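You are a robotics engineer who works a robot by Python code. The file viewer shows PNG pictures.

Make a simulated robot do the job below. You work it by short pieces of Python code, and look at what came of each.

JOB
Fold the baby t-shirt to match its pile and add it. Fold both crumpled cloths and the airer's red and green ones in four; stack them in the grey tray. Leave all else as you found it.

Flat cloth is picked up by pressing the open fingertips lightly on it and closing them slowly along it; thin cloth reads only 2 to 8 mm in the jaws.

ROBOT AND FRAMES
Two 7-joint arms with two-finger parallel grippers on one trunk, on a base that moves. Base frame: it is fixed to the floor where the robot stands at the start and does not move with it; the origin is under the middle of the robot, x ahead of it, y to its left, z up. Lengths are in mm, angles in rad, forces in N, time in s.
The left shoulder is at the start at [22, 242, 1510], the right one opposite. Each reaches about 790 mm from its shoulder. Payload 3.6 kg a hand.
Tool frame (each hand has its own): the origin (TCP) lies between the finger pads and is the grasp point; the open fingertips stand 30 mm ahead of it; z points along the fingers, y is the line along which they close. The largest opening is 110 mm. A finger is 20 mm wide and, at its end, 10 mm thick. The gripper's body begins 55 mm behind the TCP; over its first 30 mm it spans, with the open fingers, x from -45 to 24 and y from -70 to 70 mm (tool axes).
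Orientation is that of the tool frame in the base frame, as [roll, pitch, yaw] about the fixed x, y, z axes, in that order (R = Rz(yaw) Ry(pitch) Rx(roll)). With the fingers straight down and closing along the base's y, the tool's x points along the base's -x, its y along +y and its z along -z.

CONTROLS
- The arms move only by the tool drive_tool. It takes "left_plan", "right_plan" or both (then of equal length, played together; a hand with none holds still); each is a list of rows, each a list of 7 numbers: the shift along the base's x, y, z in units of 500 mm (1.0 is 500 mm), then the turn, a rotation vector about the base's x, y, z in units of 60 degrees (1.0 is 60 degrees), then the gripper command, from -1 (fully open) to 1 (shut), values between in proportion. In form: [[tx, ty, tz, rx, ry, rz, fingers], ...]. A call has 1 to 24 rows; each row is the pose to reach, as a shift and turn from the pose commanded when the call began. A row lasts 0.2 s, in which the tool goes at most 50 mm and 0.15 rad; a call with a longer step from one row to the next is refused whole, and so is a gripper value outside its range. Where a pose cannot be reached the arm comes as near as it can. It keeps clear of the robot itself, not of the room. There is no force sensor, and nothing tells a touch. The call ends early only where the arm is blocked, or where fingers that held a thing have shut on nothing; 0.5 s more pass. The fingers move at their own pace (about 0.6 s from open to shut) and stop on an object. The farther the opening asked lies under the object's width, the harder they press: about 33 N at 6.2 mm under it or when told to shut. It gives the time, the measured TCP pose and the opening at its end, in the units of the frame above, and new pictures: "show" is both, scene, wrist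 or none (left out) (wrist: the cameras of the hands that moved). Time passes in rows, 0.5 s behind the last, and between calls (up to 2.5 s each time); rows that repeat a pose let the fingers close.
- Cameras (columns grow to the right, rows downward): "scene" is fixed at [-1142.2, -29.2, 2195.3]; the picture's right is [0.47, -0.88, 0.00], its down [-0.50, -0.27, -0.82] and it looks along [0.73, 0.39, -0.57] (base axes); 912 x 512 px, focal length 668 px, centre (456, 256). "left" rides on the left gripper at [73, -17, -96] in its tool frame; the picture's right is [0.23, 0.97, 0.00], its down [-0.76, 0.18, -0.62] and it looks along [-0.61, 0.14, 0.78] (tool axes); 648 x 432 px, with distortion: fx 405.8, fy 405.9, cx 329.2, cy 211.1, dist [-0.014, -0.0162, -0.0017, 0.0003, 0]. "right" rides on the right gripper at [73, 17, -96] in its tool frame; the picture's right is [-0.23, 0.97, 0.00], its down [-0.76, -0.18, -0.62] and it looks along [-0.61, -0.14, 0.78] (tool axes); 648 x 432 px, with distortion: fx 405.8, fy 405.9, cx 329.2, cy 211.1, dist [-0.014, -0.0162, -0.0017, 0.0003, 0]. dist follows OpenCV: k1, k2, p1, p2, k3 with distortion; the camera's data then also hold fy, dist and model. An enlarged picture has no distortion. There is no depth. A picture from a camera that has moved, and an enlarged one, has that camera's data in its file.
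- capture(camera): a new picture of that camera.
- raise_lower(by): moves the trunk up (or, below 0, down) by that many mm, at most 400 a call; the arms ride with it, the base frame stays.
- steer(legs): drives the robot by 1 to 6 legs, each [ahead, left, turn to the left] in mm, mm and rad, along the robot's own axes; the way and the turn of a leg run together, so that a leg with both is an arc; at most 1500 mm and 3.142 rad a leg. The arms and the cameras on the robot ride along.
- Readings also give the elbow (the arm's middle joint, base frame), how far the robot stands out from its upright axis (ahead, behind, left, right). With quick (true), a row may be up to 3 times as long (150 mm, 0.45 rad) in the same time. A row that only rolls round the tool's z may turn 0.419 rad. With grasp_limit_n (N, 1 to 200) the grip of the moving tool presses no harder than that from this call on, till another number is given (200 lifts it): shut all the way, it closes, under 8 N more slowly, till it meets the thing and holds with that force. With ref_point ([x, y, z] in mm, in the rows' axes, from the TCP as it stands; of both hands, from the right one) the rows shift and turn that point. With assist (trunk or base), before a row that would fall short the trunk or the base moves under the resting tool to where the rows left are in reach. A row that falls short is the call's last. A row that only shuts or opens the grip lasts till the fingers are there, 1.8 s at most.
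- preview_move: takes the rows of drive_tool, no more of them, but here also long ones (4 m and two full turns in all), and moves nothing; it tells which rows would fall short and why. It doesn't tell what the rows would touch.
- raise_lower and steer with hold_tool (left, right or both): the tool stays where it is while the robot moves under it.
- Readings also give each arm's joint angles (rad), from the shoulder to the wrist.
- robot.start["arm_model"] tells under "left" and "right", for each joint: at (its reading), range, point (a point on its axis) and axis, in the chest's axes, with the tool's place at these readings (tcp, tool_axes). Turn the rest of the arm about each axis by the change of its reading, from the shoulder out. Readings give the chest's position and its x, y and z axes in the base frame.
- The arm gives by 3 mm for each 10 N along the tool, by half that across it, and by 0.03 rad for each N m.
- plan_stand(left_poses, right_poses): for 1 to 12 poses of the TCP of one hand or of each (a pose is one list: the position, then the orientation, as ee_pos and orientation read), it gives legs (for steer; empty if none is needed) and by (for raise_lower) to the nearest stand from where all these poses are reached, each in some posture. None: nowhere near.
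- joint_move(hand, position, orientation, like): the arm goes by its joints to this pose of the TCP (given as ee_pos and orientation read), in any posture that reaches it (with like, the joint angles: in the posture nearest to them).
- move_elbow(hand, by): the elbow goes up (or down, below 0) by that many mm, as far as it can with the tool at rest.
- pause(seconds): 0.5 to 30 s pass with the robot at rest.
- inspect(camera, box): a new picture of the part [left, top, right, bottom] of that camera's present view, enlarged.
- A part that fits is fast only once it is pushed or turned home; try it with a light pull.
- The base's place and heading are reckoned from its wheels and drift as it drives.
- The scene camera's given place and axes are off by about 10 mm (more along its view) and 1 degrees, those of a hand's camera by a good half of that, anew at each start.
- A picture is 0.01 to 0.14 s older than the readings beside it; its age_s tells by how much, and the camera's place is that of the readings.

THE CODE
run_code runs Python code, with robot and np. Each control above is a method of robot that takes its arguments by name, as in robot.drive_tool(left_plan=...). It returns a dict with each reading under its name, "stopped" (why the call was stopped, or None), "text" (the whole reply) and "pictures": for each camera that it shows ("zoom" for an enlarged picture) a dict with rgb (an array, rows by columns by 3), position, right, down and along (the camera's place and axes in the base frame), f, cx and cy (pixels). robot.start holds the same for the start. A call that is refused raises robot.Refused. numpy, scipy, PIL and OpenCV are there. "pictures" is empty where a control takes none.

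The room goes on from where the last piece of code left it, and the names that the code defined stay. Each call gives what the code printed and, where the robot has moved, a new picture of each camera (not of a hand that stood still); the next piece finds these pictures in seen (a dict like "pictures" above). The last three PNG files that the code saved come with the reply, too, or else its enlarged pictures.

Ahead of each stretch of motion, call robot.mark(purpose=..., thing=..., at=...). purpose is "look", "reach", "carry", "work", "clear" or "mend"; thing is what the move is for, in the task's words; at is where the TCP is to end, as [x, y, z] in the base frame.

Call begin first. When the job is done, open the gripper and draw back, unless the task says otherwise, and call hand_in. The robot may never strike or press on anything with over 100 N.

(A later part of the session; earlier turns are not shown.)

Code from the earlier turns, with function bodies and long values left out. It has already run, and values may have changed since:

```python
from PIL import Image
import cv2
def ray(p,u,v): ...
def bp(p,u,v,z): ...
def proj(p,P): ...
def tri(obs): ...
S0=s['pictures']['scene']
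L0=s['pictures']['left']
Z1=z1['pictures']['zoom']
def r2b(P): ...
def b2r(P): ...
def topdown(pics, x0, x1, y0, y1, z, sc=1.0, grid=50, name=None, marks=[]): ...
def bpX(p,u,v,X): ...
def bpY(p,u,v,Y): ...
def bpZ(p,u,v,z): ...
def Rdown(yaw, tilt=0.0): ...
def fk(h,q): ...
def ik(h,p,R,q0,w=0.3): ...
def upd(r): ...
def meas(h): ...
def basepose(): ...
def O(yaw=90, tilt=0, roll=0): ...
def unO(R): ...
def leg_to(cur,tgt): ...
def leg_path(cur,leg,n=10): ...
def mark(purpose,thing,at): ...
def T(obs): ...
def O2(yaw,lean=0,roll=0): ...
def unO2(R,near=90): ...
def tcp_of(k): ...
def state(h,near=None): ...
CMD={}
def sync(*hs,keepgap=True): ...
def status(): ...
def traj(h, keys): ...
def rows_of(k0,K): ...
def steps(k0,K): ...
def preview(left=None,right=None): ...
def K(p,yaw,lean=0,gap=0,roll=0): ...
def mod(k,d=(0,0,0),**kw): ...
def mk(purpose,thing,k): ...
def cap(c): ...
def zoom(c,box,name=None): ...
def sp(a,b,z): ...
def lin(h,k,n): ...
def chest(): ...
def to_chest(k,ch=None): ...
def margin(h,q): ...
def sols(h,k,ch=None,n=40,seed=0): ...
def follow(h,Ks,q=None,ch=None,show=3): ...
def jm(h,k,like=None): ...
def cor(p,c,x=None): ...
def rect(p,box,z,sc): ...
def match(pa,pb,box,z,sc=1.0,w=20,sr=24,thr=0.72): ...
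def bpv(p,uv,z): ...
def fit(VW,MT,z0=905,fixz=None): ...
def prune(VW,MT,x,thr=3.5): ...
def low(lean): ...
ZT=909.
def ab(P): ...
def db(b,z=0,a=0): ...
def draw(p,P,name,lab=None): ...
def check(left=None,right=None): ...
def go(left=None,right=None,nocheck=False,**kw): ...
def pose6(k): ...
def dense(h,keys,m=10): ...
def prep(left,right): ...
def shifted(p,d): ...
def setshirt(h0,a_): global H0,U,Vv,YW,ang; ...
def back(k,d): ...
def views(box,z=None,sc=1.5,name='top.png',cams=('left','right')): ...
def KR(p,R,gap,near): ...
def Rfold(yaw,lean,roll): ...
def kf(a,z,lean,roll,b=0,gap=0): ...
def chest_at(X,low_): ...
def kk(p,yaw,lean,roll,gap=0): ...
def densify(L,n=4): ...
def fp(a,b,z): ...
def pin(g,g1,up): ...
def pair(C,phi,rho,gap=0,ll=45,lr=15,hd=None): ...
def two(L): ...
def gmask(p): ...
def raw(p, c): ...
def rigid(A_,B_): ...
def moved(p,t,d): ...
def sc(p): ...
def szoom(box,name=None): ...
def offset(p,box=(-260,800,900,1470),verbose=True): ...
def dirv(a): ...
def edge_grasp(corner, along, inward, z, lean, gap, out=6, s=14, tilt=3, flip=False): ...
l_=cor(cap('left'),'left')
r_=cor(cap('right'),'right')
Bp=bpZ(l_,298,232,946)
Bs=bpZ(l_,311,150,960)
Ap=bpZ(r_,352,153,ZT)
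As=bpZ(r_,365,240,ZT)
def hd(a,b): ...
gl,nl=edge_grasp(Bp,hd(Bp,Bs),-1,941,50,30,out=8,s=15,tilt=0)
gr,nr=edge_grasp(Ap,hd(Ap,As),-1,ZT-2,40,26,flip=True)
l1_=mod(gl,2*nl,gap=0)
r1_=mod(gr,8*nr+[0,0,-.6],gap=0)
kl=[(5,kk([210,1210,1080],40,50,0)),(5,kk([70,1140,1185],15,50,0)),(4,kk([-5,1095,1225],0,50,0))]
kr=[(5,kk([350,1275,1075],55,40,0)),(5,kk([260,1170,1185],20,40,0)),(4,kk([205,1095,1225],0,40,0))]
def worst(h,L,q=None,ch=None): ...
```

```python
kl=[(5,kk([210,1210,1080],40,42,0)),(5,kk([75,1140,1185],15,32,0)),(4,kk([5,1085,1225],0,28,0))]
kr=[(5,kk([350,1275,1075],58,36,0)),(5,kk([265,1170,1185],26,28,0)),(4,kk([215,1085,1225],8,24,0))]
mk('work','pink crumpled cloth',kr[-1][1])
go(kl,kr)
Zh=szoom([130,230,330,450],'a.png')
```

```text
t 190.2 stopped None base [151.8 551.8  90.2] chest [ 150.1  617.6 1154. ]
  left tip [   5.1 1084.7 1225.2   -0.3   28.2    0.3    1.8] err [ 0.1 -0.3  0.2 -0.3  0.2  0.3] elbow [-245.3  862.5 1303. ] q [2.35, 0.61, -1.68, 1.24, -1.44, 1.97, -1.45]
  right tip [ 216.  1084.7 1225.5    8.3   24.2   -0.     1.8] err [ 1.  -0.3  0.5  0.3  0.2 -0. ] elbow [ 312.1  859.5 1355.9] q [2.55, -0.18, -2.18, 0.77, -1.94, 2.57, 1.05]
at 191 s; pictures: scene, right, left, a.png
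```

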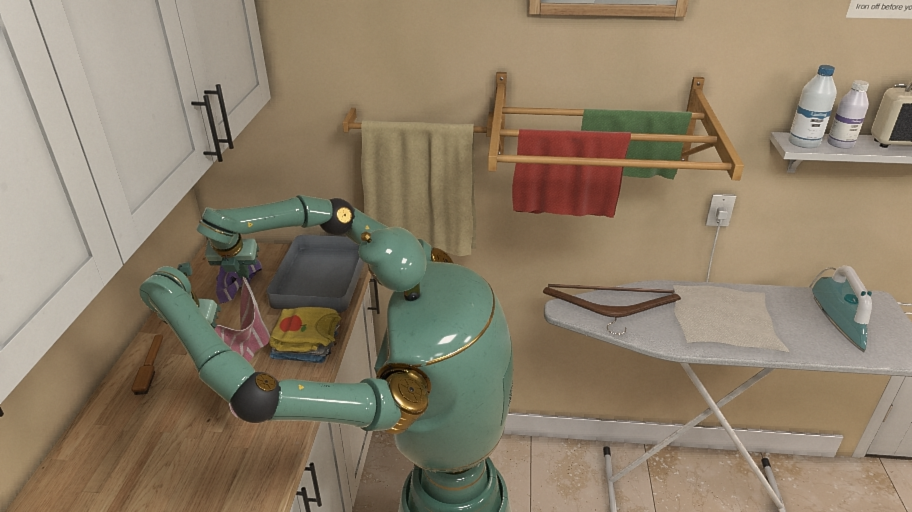

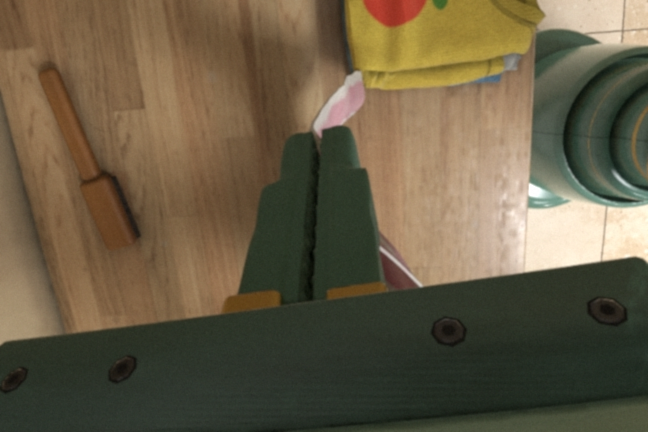

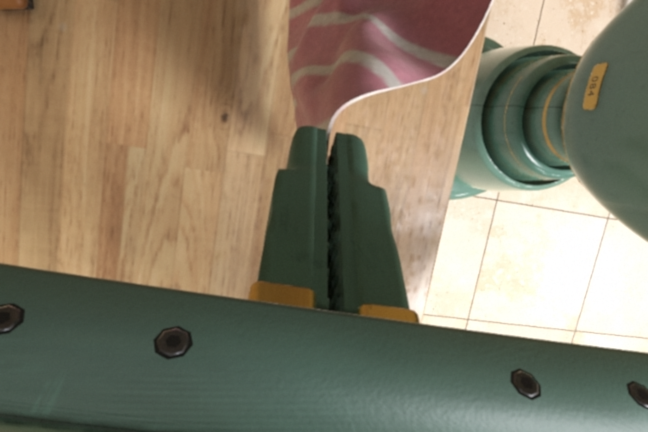

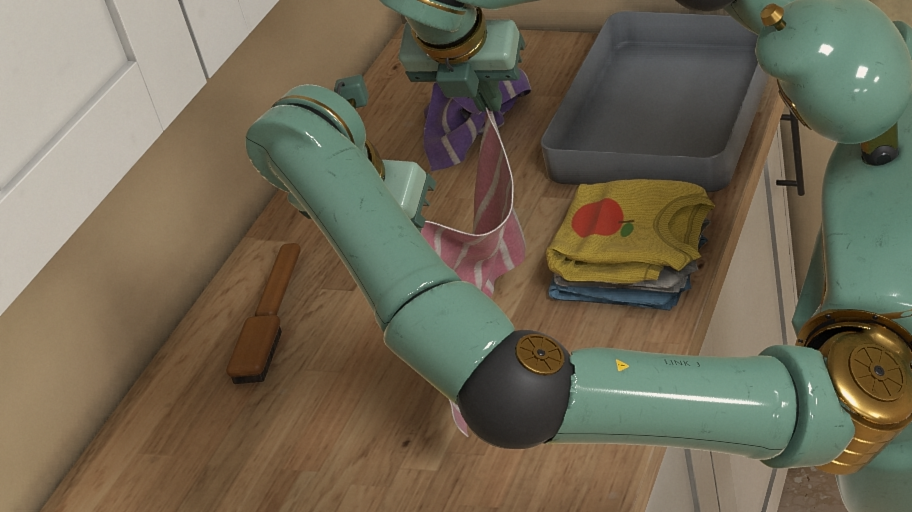

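```python
Zh=szoom([205,270,285,365],'a.png');l_=cor(cap('left'),'left');Zh0=szoom([130,230,330,450])
def curve3d(pa,A,pb,B):
    B=np.array(B,float);t=np.linspace(0,len(B)-1,200);Bd=np.stack([np.interp(t,np.arange(len(B)),B[:,i]) for i in(0,1)],1);out=[]
    for a in A:
        c=[tri([(pa,*a),(pb,*b)]) for b in Bd];i=int(np.argmin([x[1][0] for x in c]));out.append(b2r(c[i][0]));print(a,Bd[i],out[-1],c[i][1])
    return np.array(out)
C3=curve3d(l_,[(335,112),(350,99),(400,87),(440,74),(470,45),(490,10)],Zh0,[(415,220),(424,222),(450,230),(475,236),(495,229),(510,212),(513,185)])
```

```text
(335, 112) [419.6 221. ] [  21.6 1087.4 1224.8] [0.0, 0.0]
(350, 99) [429.4 223.6] [  27.7 1082.  1216.8] [0.0, 0.0]
(400, 87) [458.8 232.1] [  38.4 1060.1 1199.1] [0.1, 0.1]
(440, 74) [483.1 233.2] [  48.8 1041.3 1190.4] [0.1, 0.1]
(470, 45) [498.8 224.7] [  63.3 1030.8 1190. ] [0.1, 0.1]
(490, 10) [508.3 214. ] [  78.4 1026.3 1191.8] [0.2, 0.2]
at 194 s; pictures: a.png
```

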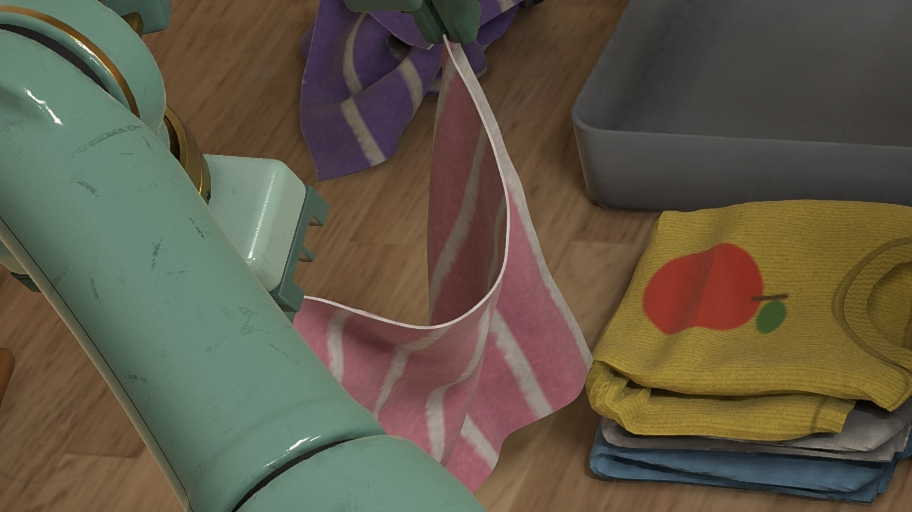

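```python
kl=[(4,kk([-53,1075,1228],0,28,0))];kr=[(4,kk([215,1075,1228],8,24,0))]
mk('work','pink crumpled cloth',kl[-1][1])
go(kl,kr)
Zh=szoom([160,260,310,460],'a.png')
```

```text
t 195.2 stopped None base [151.8 551.8  90.2] chest [ 150.2  617.5 1154.1]
  left tip [ -53.3 1075.2 1228.3    0.1   27.8    0.1    1.8] err [-0.3  0.2  0.3  0.1 -0.2  0.1] elbow [-276.4  840.8 1299.9] q [2.4, 0.72, -1.73, 1.26, -1.48, 2.07, -1.59]
  right tip [ 216.1 1075.2 1229.3    7.8   24.2    0.     1.8] err [ 1.1  0.2  1.3 -0.2  0.2  0. ] elbow [ 318.2  855.7 1362.9] q [2.57, -0.16, -2.16, 0.82, -1.94, 2.58, 1.09]
at 196 s; pictures: scene, right, left, a.png
```

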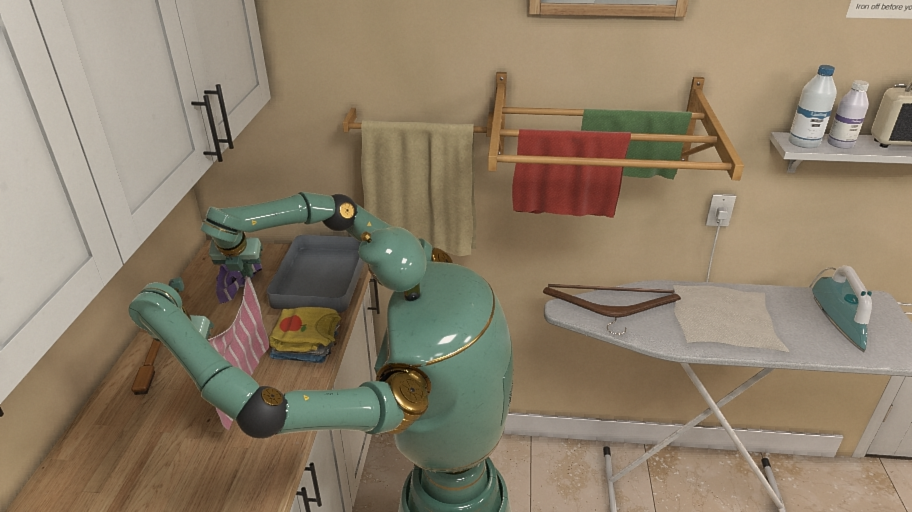

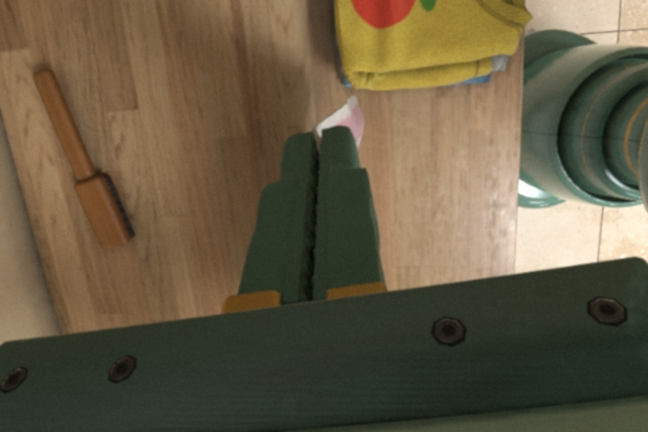

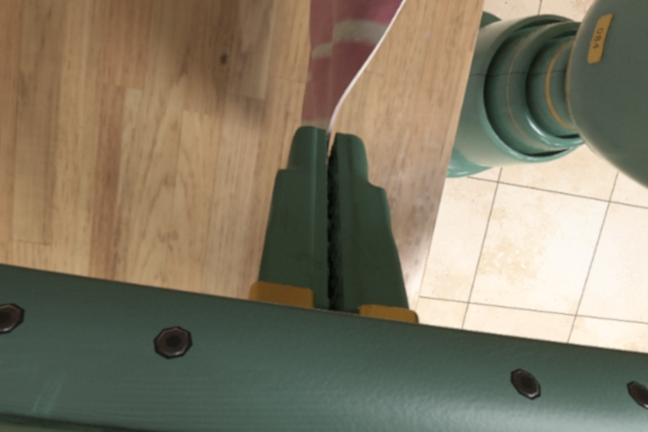

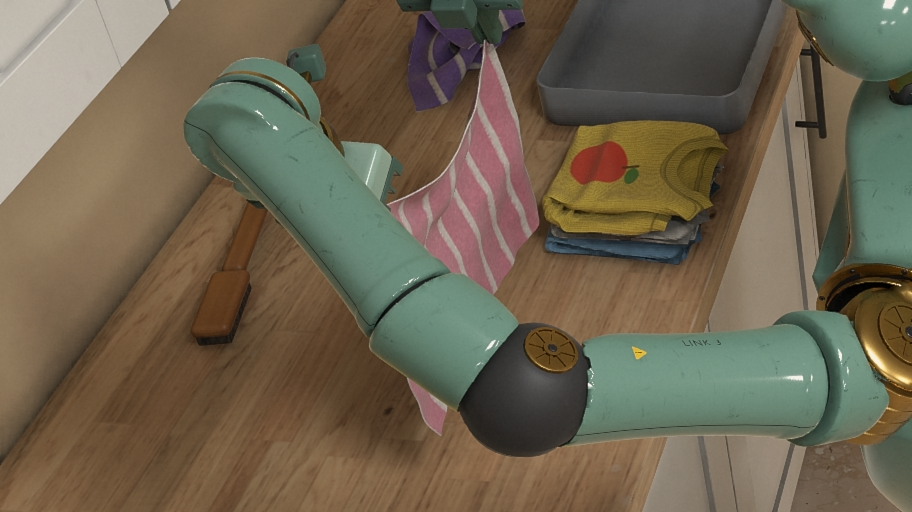

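```python
r_=cor(cap('right'),'right');o=offset(r_,(-100,400,900,1400));r2=shifted(r_,-o)
print(T([(r2,355,96),(Zh,539,222)]),T([(r2,355,96),(Zh,537,185)]))
print(bpY(Zh,441,436,1075),bpX(Zh,441,436,-62),bpY(Zh,539,222,1075),bpX(Zh,539,222,225),bpY(Zh,494,294,1075))
print(proj(Zh,r2b([215,1075,1228])))
```

```text
offset [-0.8 -6.7] 420 436
(array([ 236.8, 1080.1,  967.3]), [3.2, 3.2]) (array([ 237.2, 1076.3, 1018.3]), [0.9, 0.9])
[ -53.2 1075.   964.8] [ -62.  1069.3  975.6] [ 219.9 1075.   982.2] [ 225.  1077.6  977.3] [  97.6 1075.   997.9]
[496.5  34.5]
at 197 s; pictures: none, as the robot has not moved
```

```python
def LR(Y,z,rl=0,rr=0,xl=-57,xr=215,gap=0): return kk([xl,Y,ZT+z],0,28,rl,gap),kk([xr,Y,ZT+z],8,24,rr,gap)
L=[(4,LR(985,272)),(3,LR(1028,242)),(4,LR(1090,183,2,3)),(4,LR(1150,123,8,10))]
mk('work','pink crumpled cloth',L[-1][1][1])
go(*two(L))
P=views((-120,300,930,1230),z=ZT+1,sc=1.5,cams=('left','right'))
Zh=szoom([170,330,320,480],'a.png')
```

```text
t 200.9 stopped None base [151.8 551.8  90.2] chest [ 150.2  617.4 1154.9]
  left tip [ -56.8 1149.5 1031.8   -4.2   27.9    9.     1.8] err [ 0.2 -0.5 -0.2  0.   0.2 -0.1] elbow [-295.9  866.4 1208.1] q [2.01, 0.8, -1.75, 1.4, -1.47, 1.47, -1.49]
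  right tip [ 215.3 1150.3 1032.8    3.5   23.8   10.7    1.8] err [ 0.3  0.3  0.8 -0.1  0.2 -0.2] elbow [ 360.9  930.1 1258. ] q [2.13, -0.01, -1.94, 1.11, -2.13, 2.04, 1.81]
at 201 s; pictures: scene, right, left, top.png, a.png
```

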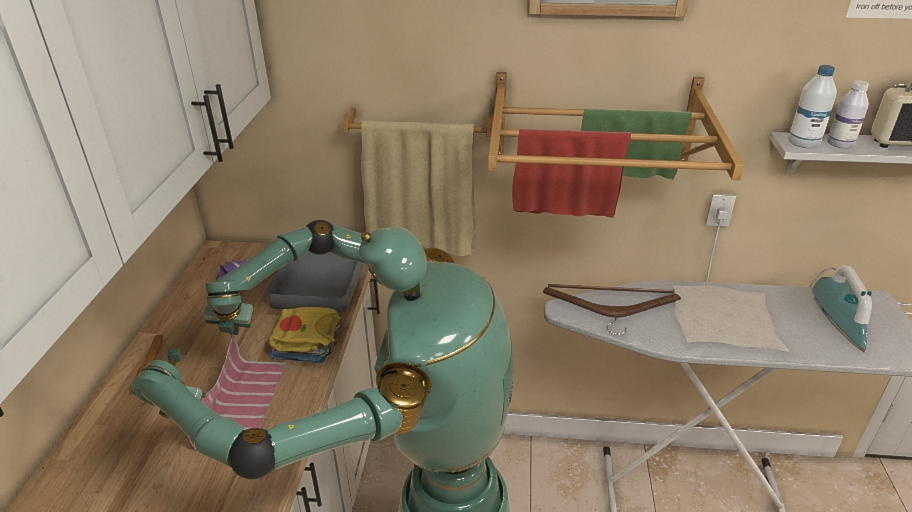

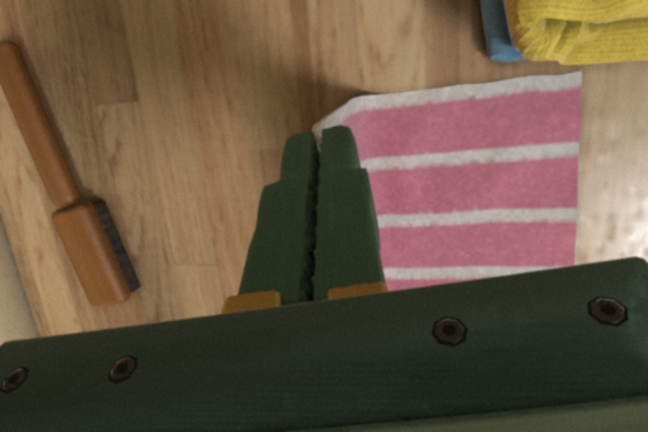

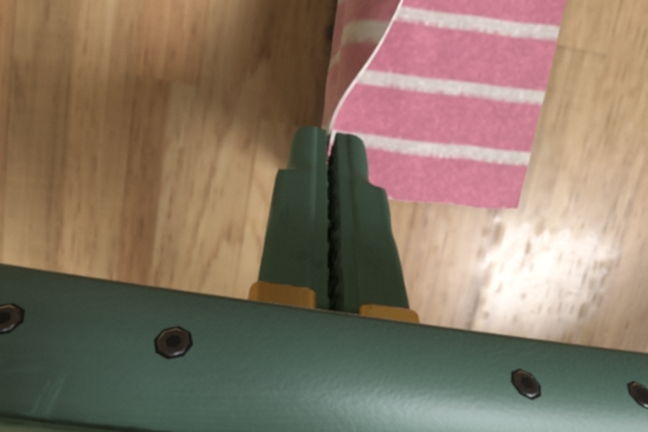

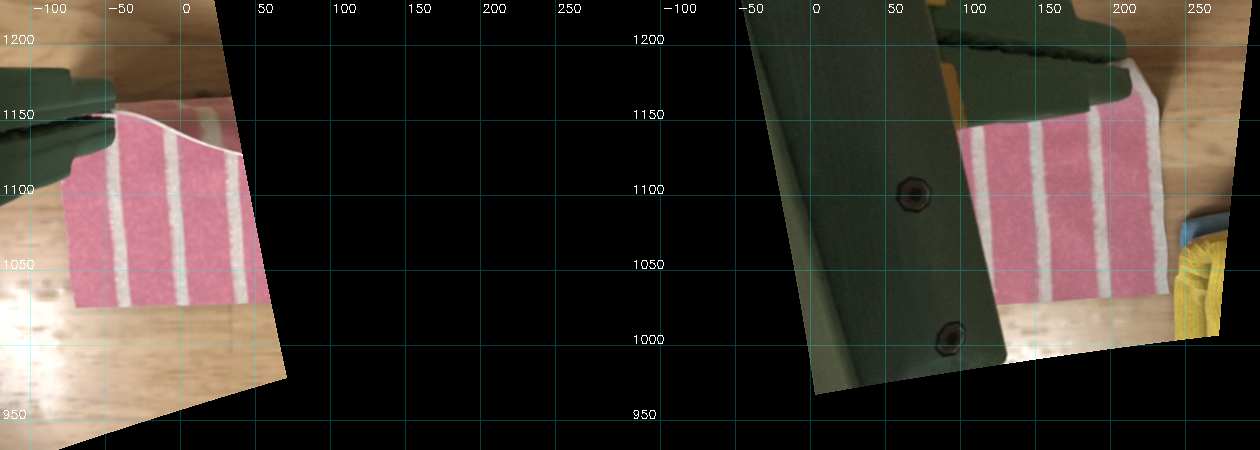

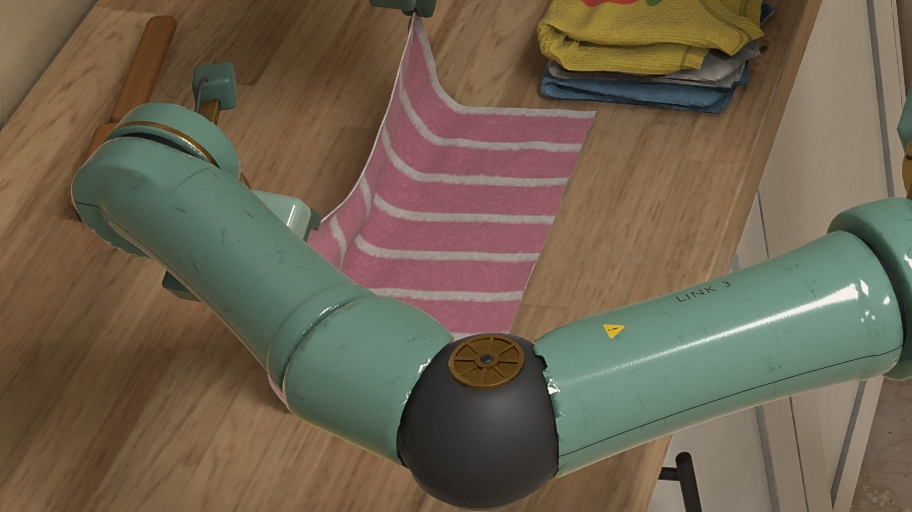

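```python
def LR2(dy,z,rl,rr,gap=0): return kk([-51-.04*dy,1025+dy,ZT+z],2,28,rl,gap),kk([225-.04*dy,1034+dy,ZT+z],6,24,rr,gap)
L=[(2,LR2(128,106,12,12)),(3,LR2(88,76,20,17)),(3,LR2(48,40,28,22)),(3,LR2(22,13,32,25))]
mk('work','pink crumpled cloth',L[-1][1][1])
go(*two(L))
Zh=szoom([170,330,320,480],'a.png')
```

```text
t 203.8 stopped None base [151.8 551.8  90.2] chest [ 150.1  617.5 1154. ]
  left tip [ -52.  1046.4  921.2  -13.8   23.5   35.3    1.8] err [-0.1 -0.6 -0.8 -0.1  0.   0. ] elbow [-376.2  767.1 1147.2] q [1.78, 1.23, -1.84, 2.24, -2.2, 0.79, -0.71]
  right tip [ 224.6 1055.8  922.5   -4.7   21.6   27.     1.8] err [ 0.4 -0.2  0.5  0.  -0.  -0. ] elbow [ 414.5  944.1 1210. ] q [1.97, 0.16, -1.95, 1.84, -2.51, 1.97, 2.6]
at 204 s; pictures: scene, right, left, a.png
```

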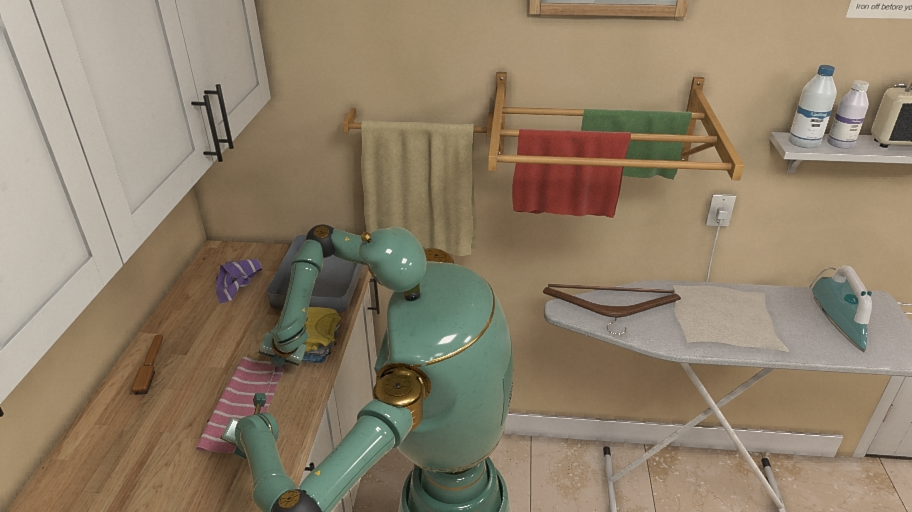

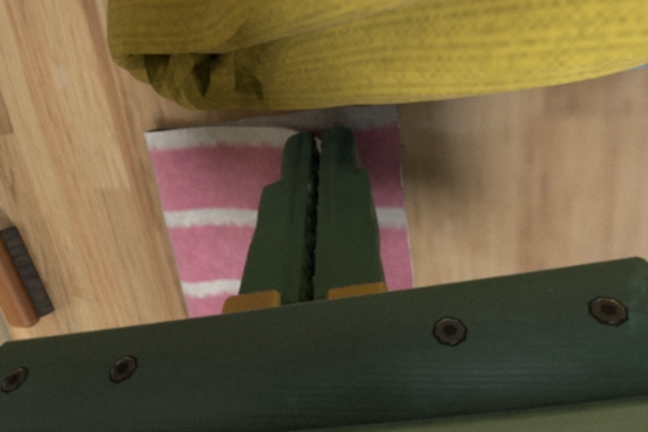

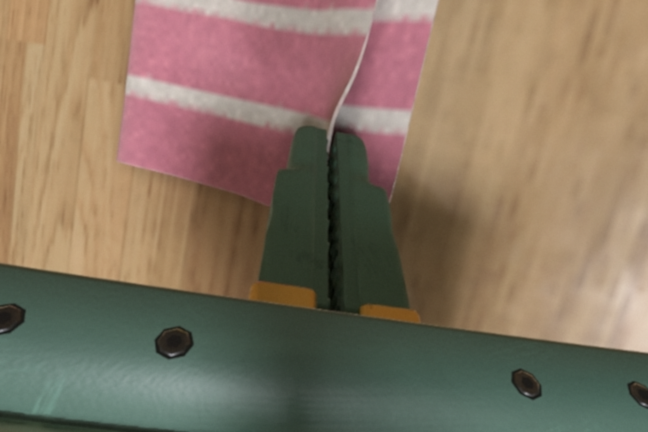

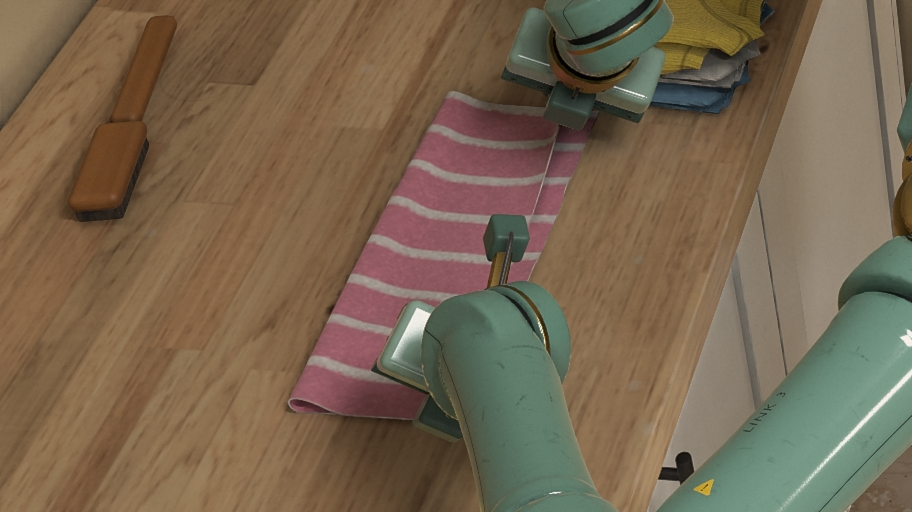

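```python
a,b=LR2(10,12,32,25)
hl=K([-120,1090,ZT+200],40,25,40);hr=K([150,1100,ZT+200],60,25,60)
kl=[(2,a),(2,mod(a,(0,-2,1),gap=16)),(3,mod(back(a,30),(0,-8,8),gap=20)),(7,hl)]
kr=[(2,b),(2,mod(b,(0,-2,1),gap=16)),(3,mod(back(b,30),(0,-8,8),gap=20)),(7,hr)]
mk('clear','pink crumpled cloth',hr)
go(kl,kr)
P=views((-120,300,960,1230),z=ZT+2,sc=1.5,cams=('left','right'))
Zh=szoom([170,330,320,480],'a.png')
```

```text
t 207.6 stopped None base [151.8 551.8  90.2] chest [ 150.1  617.6 1153.8]
  left tip [-119.9 1089.4 1109.    39.9   25.3   -0.    39.8] err [ 0.1 -0.6 -0.  -0.1  0.3 -0. ] elbow [-348.5  798.8 1227. ] q [2.2, 1.05, -1.66, 1.73, -1.73, 1.67, -0.68]
  right tip [ 150.5 1100.4 1109.9   59.9   25.1   -0.2   60.3] err [ 0.5  0.4  0.9 -0.1  0.1 -0.2] elbow [ 367.8  903.  1315.1] q [2.33, 0.02, -1.82, 1.35, -2.01, 1.93, 1.15]
at 208 s; pictures: scene, right, left, top.png, a.png
```

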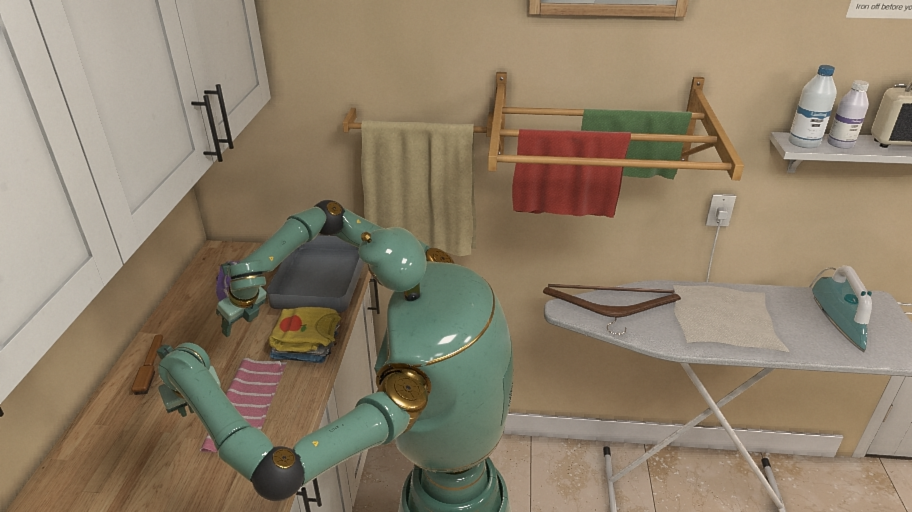

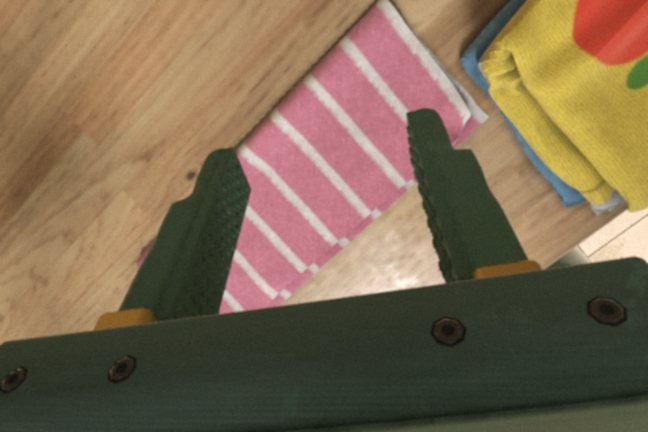

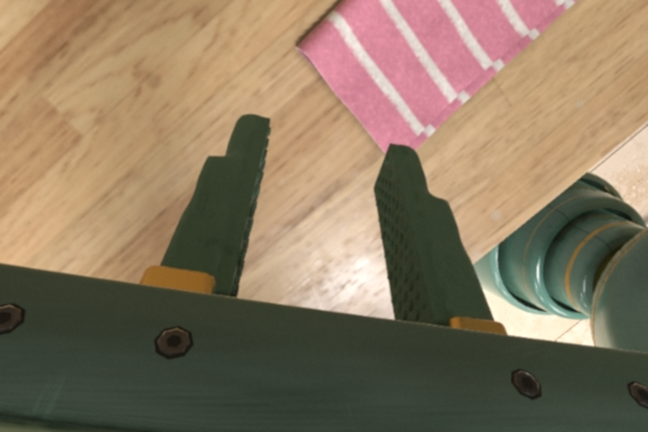

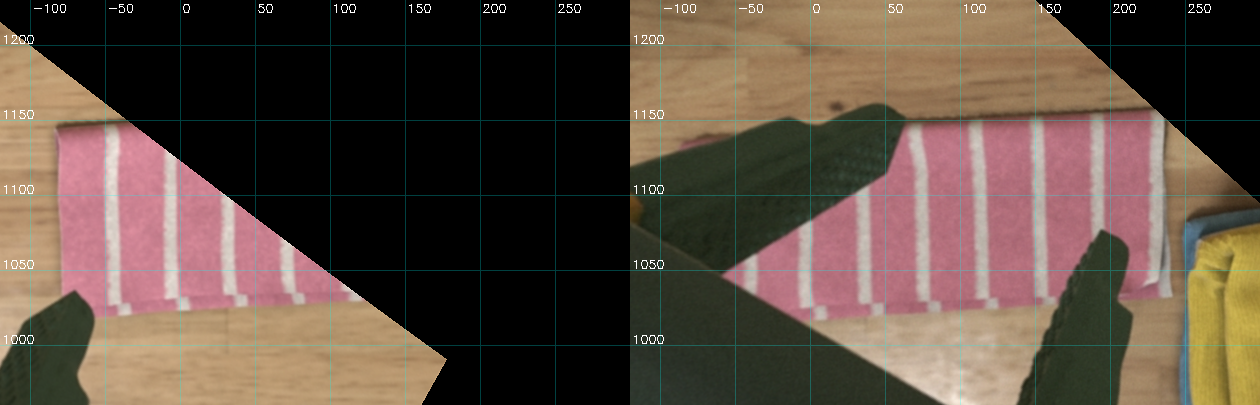

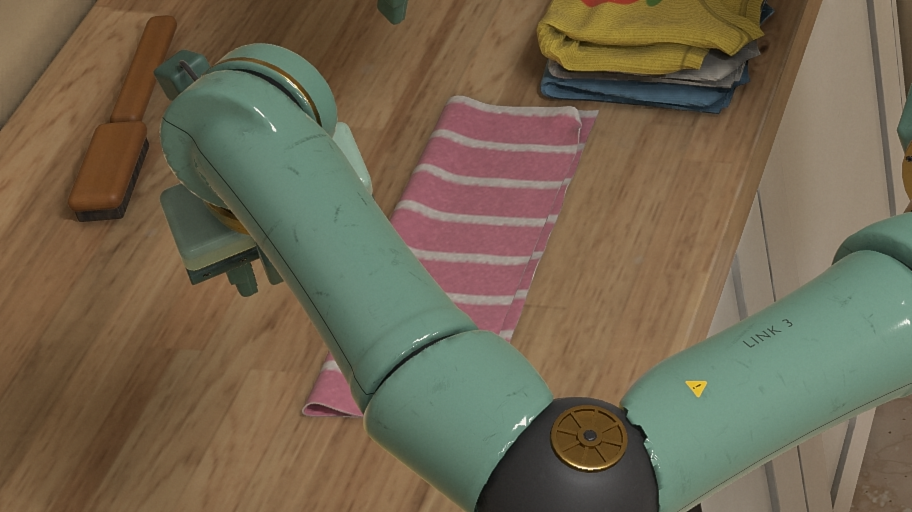

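```python
r_=P['right'];o=offset(r_,(-100,400,900,1400));l_=P['left'];ol=offset(l_,(-300,200,900,1400))
r2=shifted(r_,-o);l2=shifted(l_,-ol)
cs=np.array([bpZ(l2,297,48,ZT+4),bpZ(Zh,304,412,ZT+4),bpZ(Zh,456,98,ZT+6),bpZ(Zh,598,111,ZT),bpZ(r2,488,118,ZT),bpZ(Zh,581,110,ZT+3)]);print(cs)
C=np.array([78.5,1087.5]);an=2.7
g=kk(np.r_[C+10*dirv(90+an)[:2]+5*dirv(90+an)[:2],ZT-2.5+low(20)],90+an,20,0,70)
mk('reach','pink crumpled cloth',g)
go(right=[(6,mod(g,(0,0,40))),(3,g)])
```

```text
offset [-0.5 -8.6] 227 228
offset [-4.9 -3.4] 220 223
[[ -78.7 1146.4  913. ]
 [ -78.5 1146.   913. ]
 [ 236.2 1155.8  915. ]
 [ 240.1 1039.5  909. ]
 [ 241.  1039.8  909. ]
 [ 236.7 1052.1  912. ]]
t 210.1 stopped None base [151.8 551.8  90.2] chest [ 150.   617.1 1154. ]
  left tip [-120.  1088.9 1109.    39.8   25.3    0.1   39.8] err [-0.  -1.1 -0.  -0.2  0.3  0.1] elbow [-348.5  798.8 1227. ] q [2.2, 1.05, -1.66, 1.73, -1.73, 1.67, -0.68]
  right tip [  77.7 1102.6  913.    92.6   20.1    0.    69.2] err [-0.1  0.1  3.1 -0.1  0.1  0. ] elbow [ 350.1  945.4 1190. ] q [1.9, -0.04, -1.87, 1.38, -2.14, 1.47, 1.01]
at 210 s; pictures: scene, right
```

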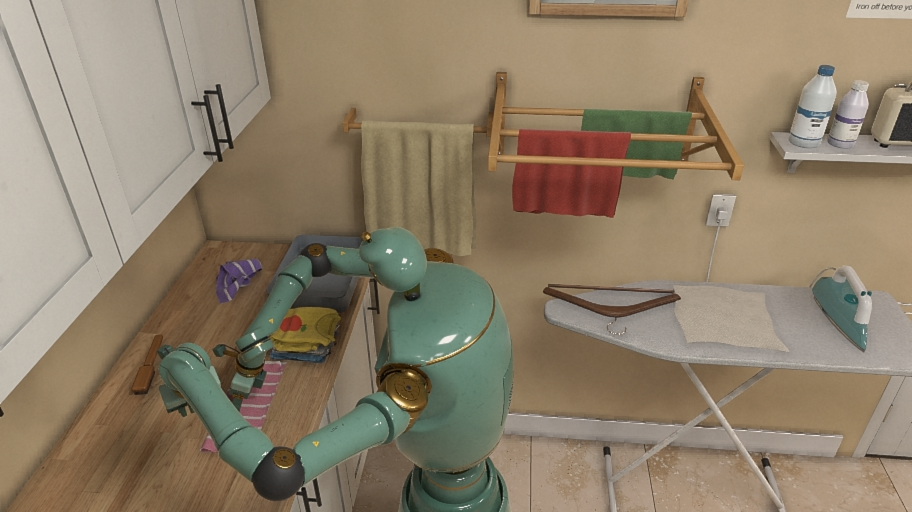

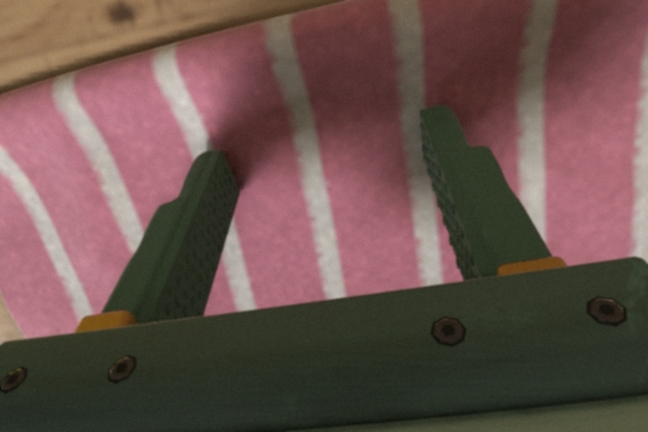

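```python
g1=mod(g,(0,2,0),gap=0)
mk('work','pink crumpled cloth',mod(g1,(0,0,60)))
go(right=[(11,g1),(2,mod(g1,(0,.5,.4))),(4,mod(g1,(0,0,55)))])
Zh=szoom([170,330,320,480],'a.png')
```

```text
t 220.9 stopped None base [151.8 551.8  90.2] chest [ 150.   617.7 1153.8]
  left tip [-120.2 1089.6 1108.6   39.9   25.3    0.1   39.8] err [-0.2 -0.4 -0.4 -0.1  0.3  0.1] elbow [-348.5  798.8 1227. ] q [2.2, 1.05, -1.66, 1.73, -1.73, 1.67, -0.68]
  right tip [  78.  1104.6  965.7   92.7   20.     0.1    3.9] err [ 0.2  0.1  0.8 -0.  -0.   0.1] elbow [ 353.4  940.7 1221. ] q [2.0, -0.03, -1.82, 1.38, -2.07, 1.54, 0.94]
at 221 s; pictures: scene, right, a.png
```

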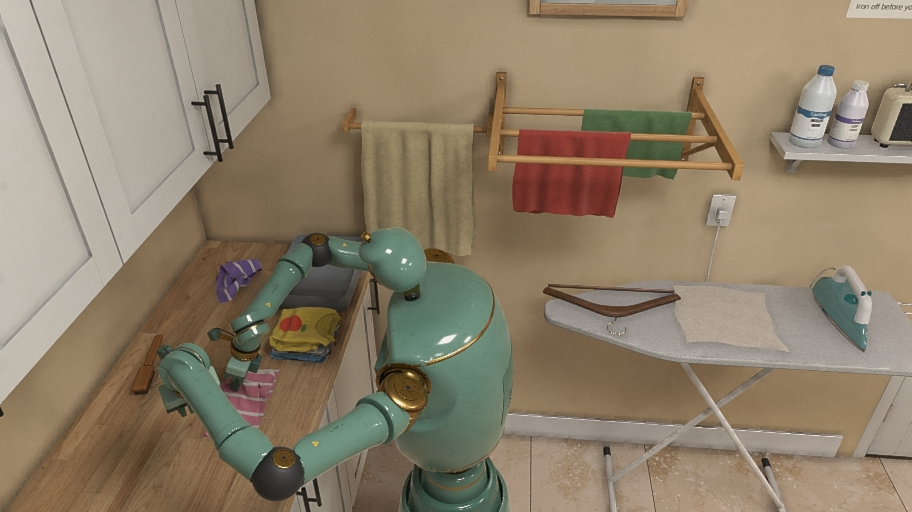

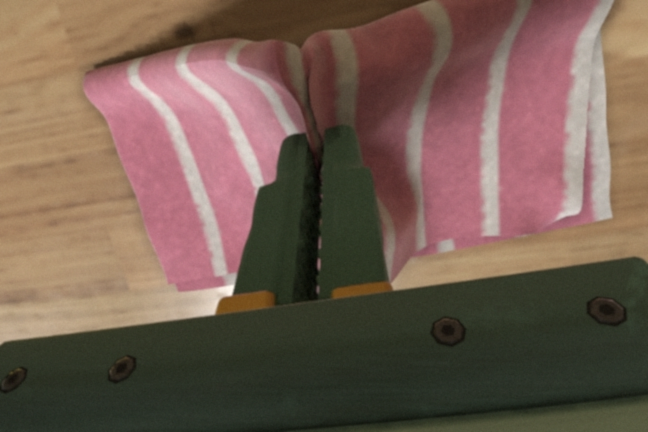

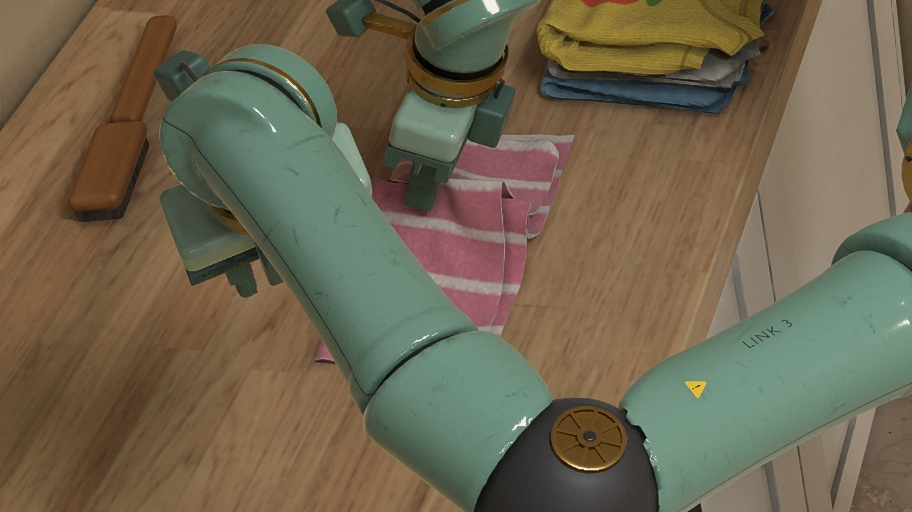

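```python
zoom('right',[220,10,420,170],'b.png')
k=mod(CMD['right'],z=ZT+205)
mk('work','pink crumpled cloth',k)
go(right=[(6,k)])
Zh=szoom([190,310,300,430],'a.png');zoom('right',[200,0,440,200],'c.png');
```

```text
t 222.7 stopped None base [151.8 551.8  90.2] chest [ 150.   617.9 1153.7]
  left tip [-120.  1089.7 1108.6   39.8   25.3    0.1   39.8] err [-0.  -0.3 -0.4 -0.2  0.3  0.1] elbow [-348.5  798.8 1227. ] q [2.2, 1.05, -1.66, 1.73, -1.73, 1.67, -0.68]
  right tip [  77.8 1104.3 1114.6   92.7   20.     0.1    3.9] err [ 0.  -0.1  0.6 -0.  -0.   0.1] elbow [ 345.1  908.5 1299. ] q [2.27, -0.06, -1.72, 1.21, -1.9, 1.76, 0.65]
at 224 s; pictures: scene, right, b.png, a.png, c.png
```

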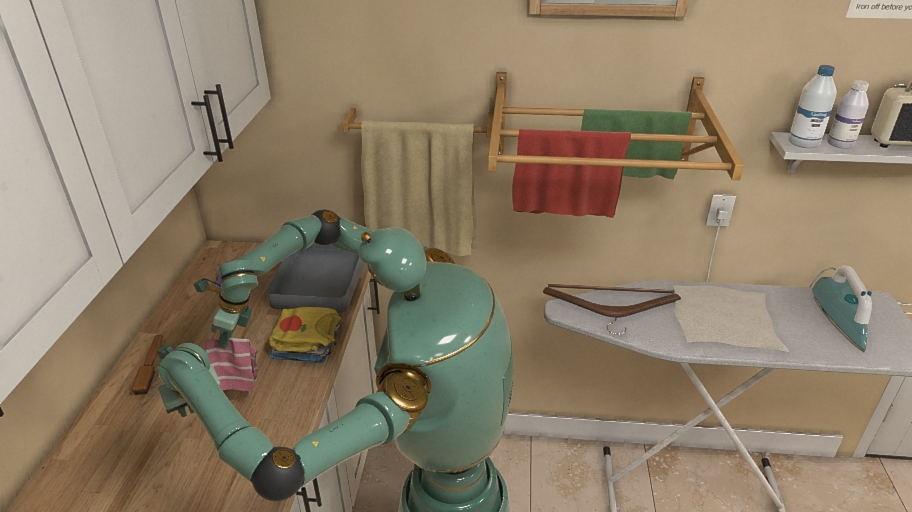

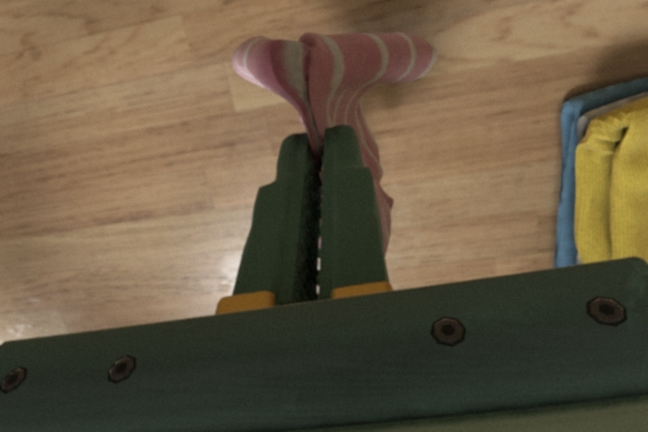

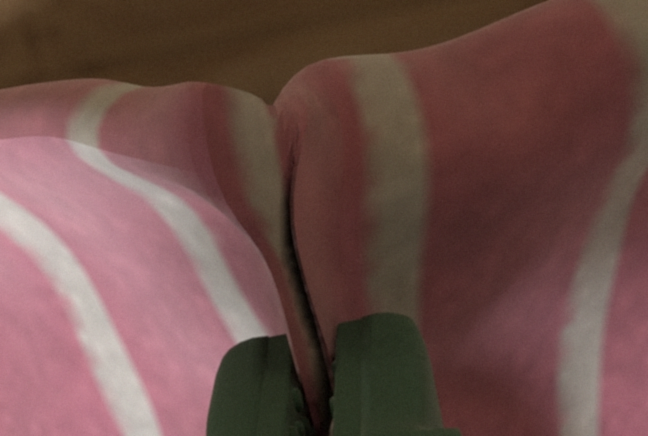

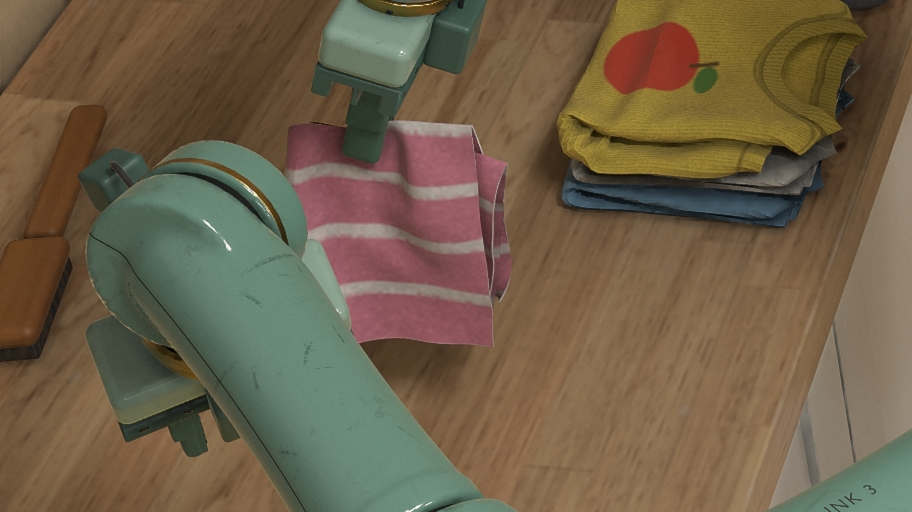

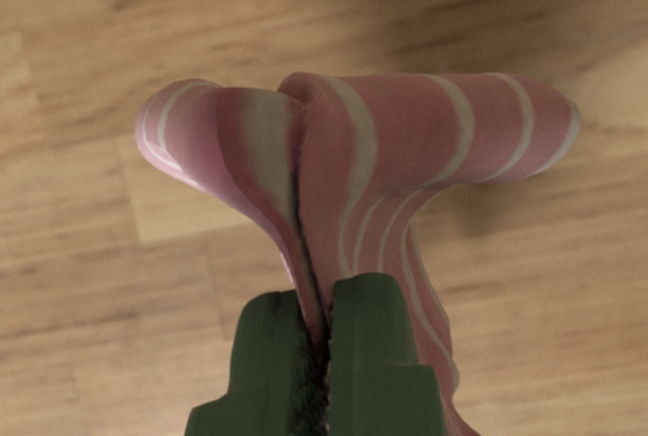

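```python
Zt=sc(Z1)
print([bpZ(Zt,u,v,ZT+60) for u,v in((417,247),(645,262),(714,88),(515,76))],bpZ(Zt,432,294,ZT),bpZ(Zt,645,307,ZT))
print('hang',bpX(Zh,493,347,70),bpX(Zh,356,343,70),bpX(Zh,473,126,78),bpX(Zh,289,126,78))
k1=kk([330,1100,ZT+225],92,20,0);k2=kk([690,1065,ZT+200],90,20,0)
res=follow('right',prep(None,[(6,k1),(8,k2)])[0]['right'],show=4)
mk('carry','pink crumpled cloth',k2)
go(right=[(6,k1),(9,k2)])
P=views((430,850,860,1220),z=ZT+60,sc=1.6,cams=('right',))
Zh=szoom([240,200,400,340],'a.png')
```

```text
[array([ 468.3, 1165.8,  969. ]), array([469.4, 933.5, 969. ]), array([786.3, 935.1, 969. ]), array([ 786.1, 1163.7,  969. ])] [ 468.7 1160.2  909. ] [472.1 940.1 909. ]
hang [  70.  1059.9  969.4] [  70.  1144.7  963.2] [  78.  1044.8 1136. ] [  78.  1153.5 1125.4]
0 e0 [2.28, 0.07, -1.73, 1.34, -1.9, 1.76, 0.66] elbow [ 385.   909.8 1305.4] wrist [ 122.1 1029.1 1326.5]
4 e0 [2.36, 0.55, -1.78, 1.68, -1.9, 1.77, 0.51] elbow [ 531.8  871.2 1305.6] wrist [ 289.6 1026.  1340.1]
8 e0 [2.46, 0.98, -1.91, 1.75, -1.94, 1.81, 0.15] elbow [ 635.5  793.5 1271.2] wrist [ 463.7 1016.8 1337.6]
12 e0 [2.56, 1.28, -2.04, 1.55, -2.04, 1.89, -0.37] elbow [ 683.2  726.2 1224.8] wrist [ 643.9  996.1 1322.1]
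13 e0 [2.58, 1.32, -2.06, 1.44, -2.06, 1.89, -0.52] elbow [ 687.6  717.7 1216.7] wrist [ 689.9  989.7 1315.8]
t 227.7 stopped None base [151.8 551.8  90.2] chest [ 150.4  617.5 1154.2]
  left tip [-119.7 1089.4 1108.8   39.9   25.3    0.1   39.8] err [ 0.3 -0.6 -0.2 -0.1  0.3  0.1] elbow [-348.5  798.8 1227. ] q [2.2, 1.05, -1.67, 1.73, -1.73, 1.67, -0.68]
  right tip [ 691.3 1064.4 1109.5   90.3   20.1   -0.2    3.9] err [ 1.3 -0.6  0.5  0.3  0.1 -0.2] elbow [ 688.4  716.4 1216. ] q [2.57, 1.32, -2.05, 1.44, -2.07, 1.9, -0.52]
at 229 s; pictures: scene, right, top.png, a.png
```

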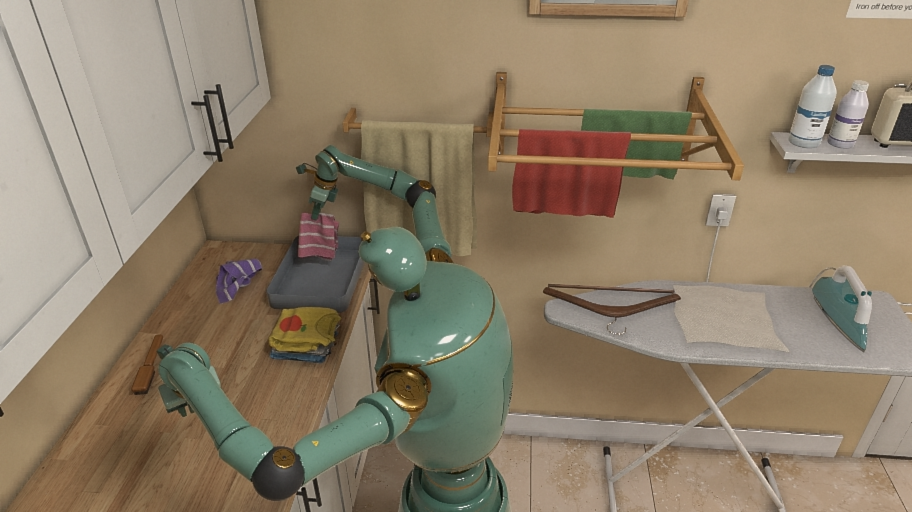

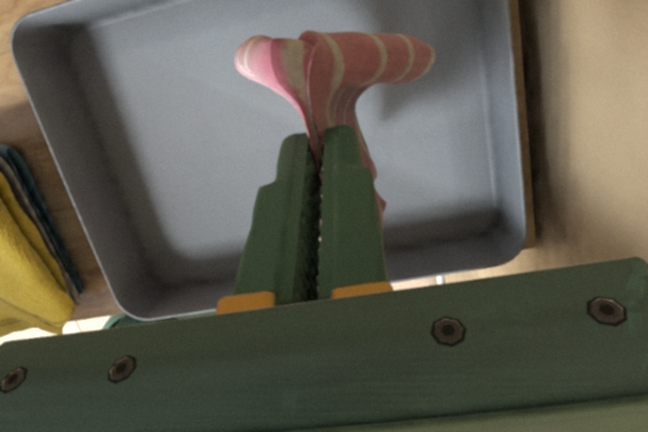

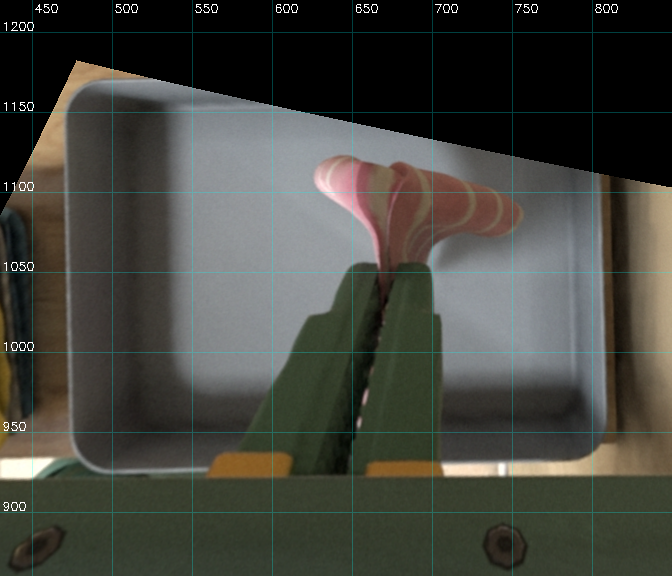

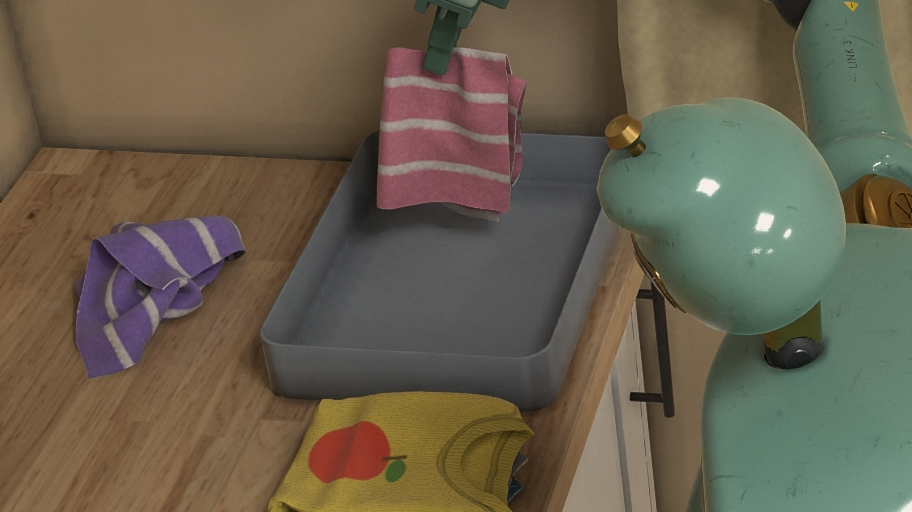

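```python
Image.fromarray(cv2.resize(L0['rgb'][90:260,500:648],None,fx=4,fy=4,interpolation=cv2.INTER_CUBIC)).save('a.png')
zt=zoom('scene',[330,95,510,270],'b.png')
l0c=cor(L0,'left')
for uv in((470,254),(474,252)):
    for uv2 in((557,121),(572,119)): print(uv,uv2,T([(S0,*uv),(l0c,*uv2)]))
print('rail',T([(S0,474,128),(l0c,648,205)]))
print('wall base',bpZ(Zt,748,116,ZT),bpZ(Zt,237,91,ZT))
```

```text
(470, 254) (557, 121) (array([853.4, 583.1, 930.2]), [53.6, 53.6])
(470, 254) (572, 119) (array([828.3, 586.6, 958.1]), [63.7, 63.7])
(474, 252) (557, 121) (array([839.4, 570. , 950.8]), [55.7, 55.7])
(474, 252) (572, 119) (array([815. , 573.5, 977.9]), [65.5, 65.5])
rail (array([ 749.8,  523.7, 1385.1]), [17.3, 17.3])
wall base [822.8 908.2 909. ] [ 809.  1513.2  909. ]
at 231 s; pictures: a.png, b.png
```

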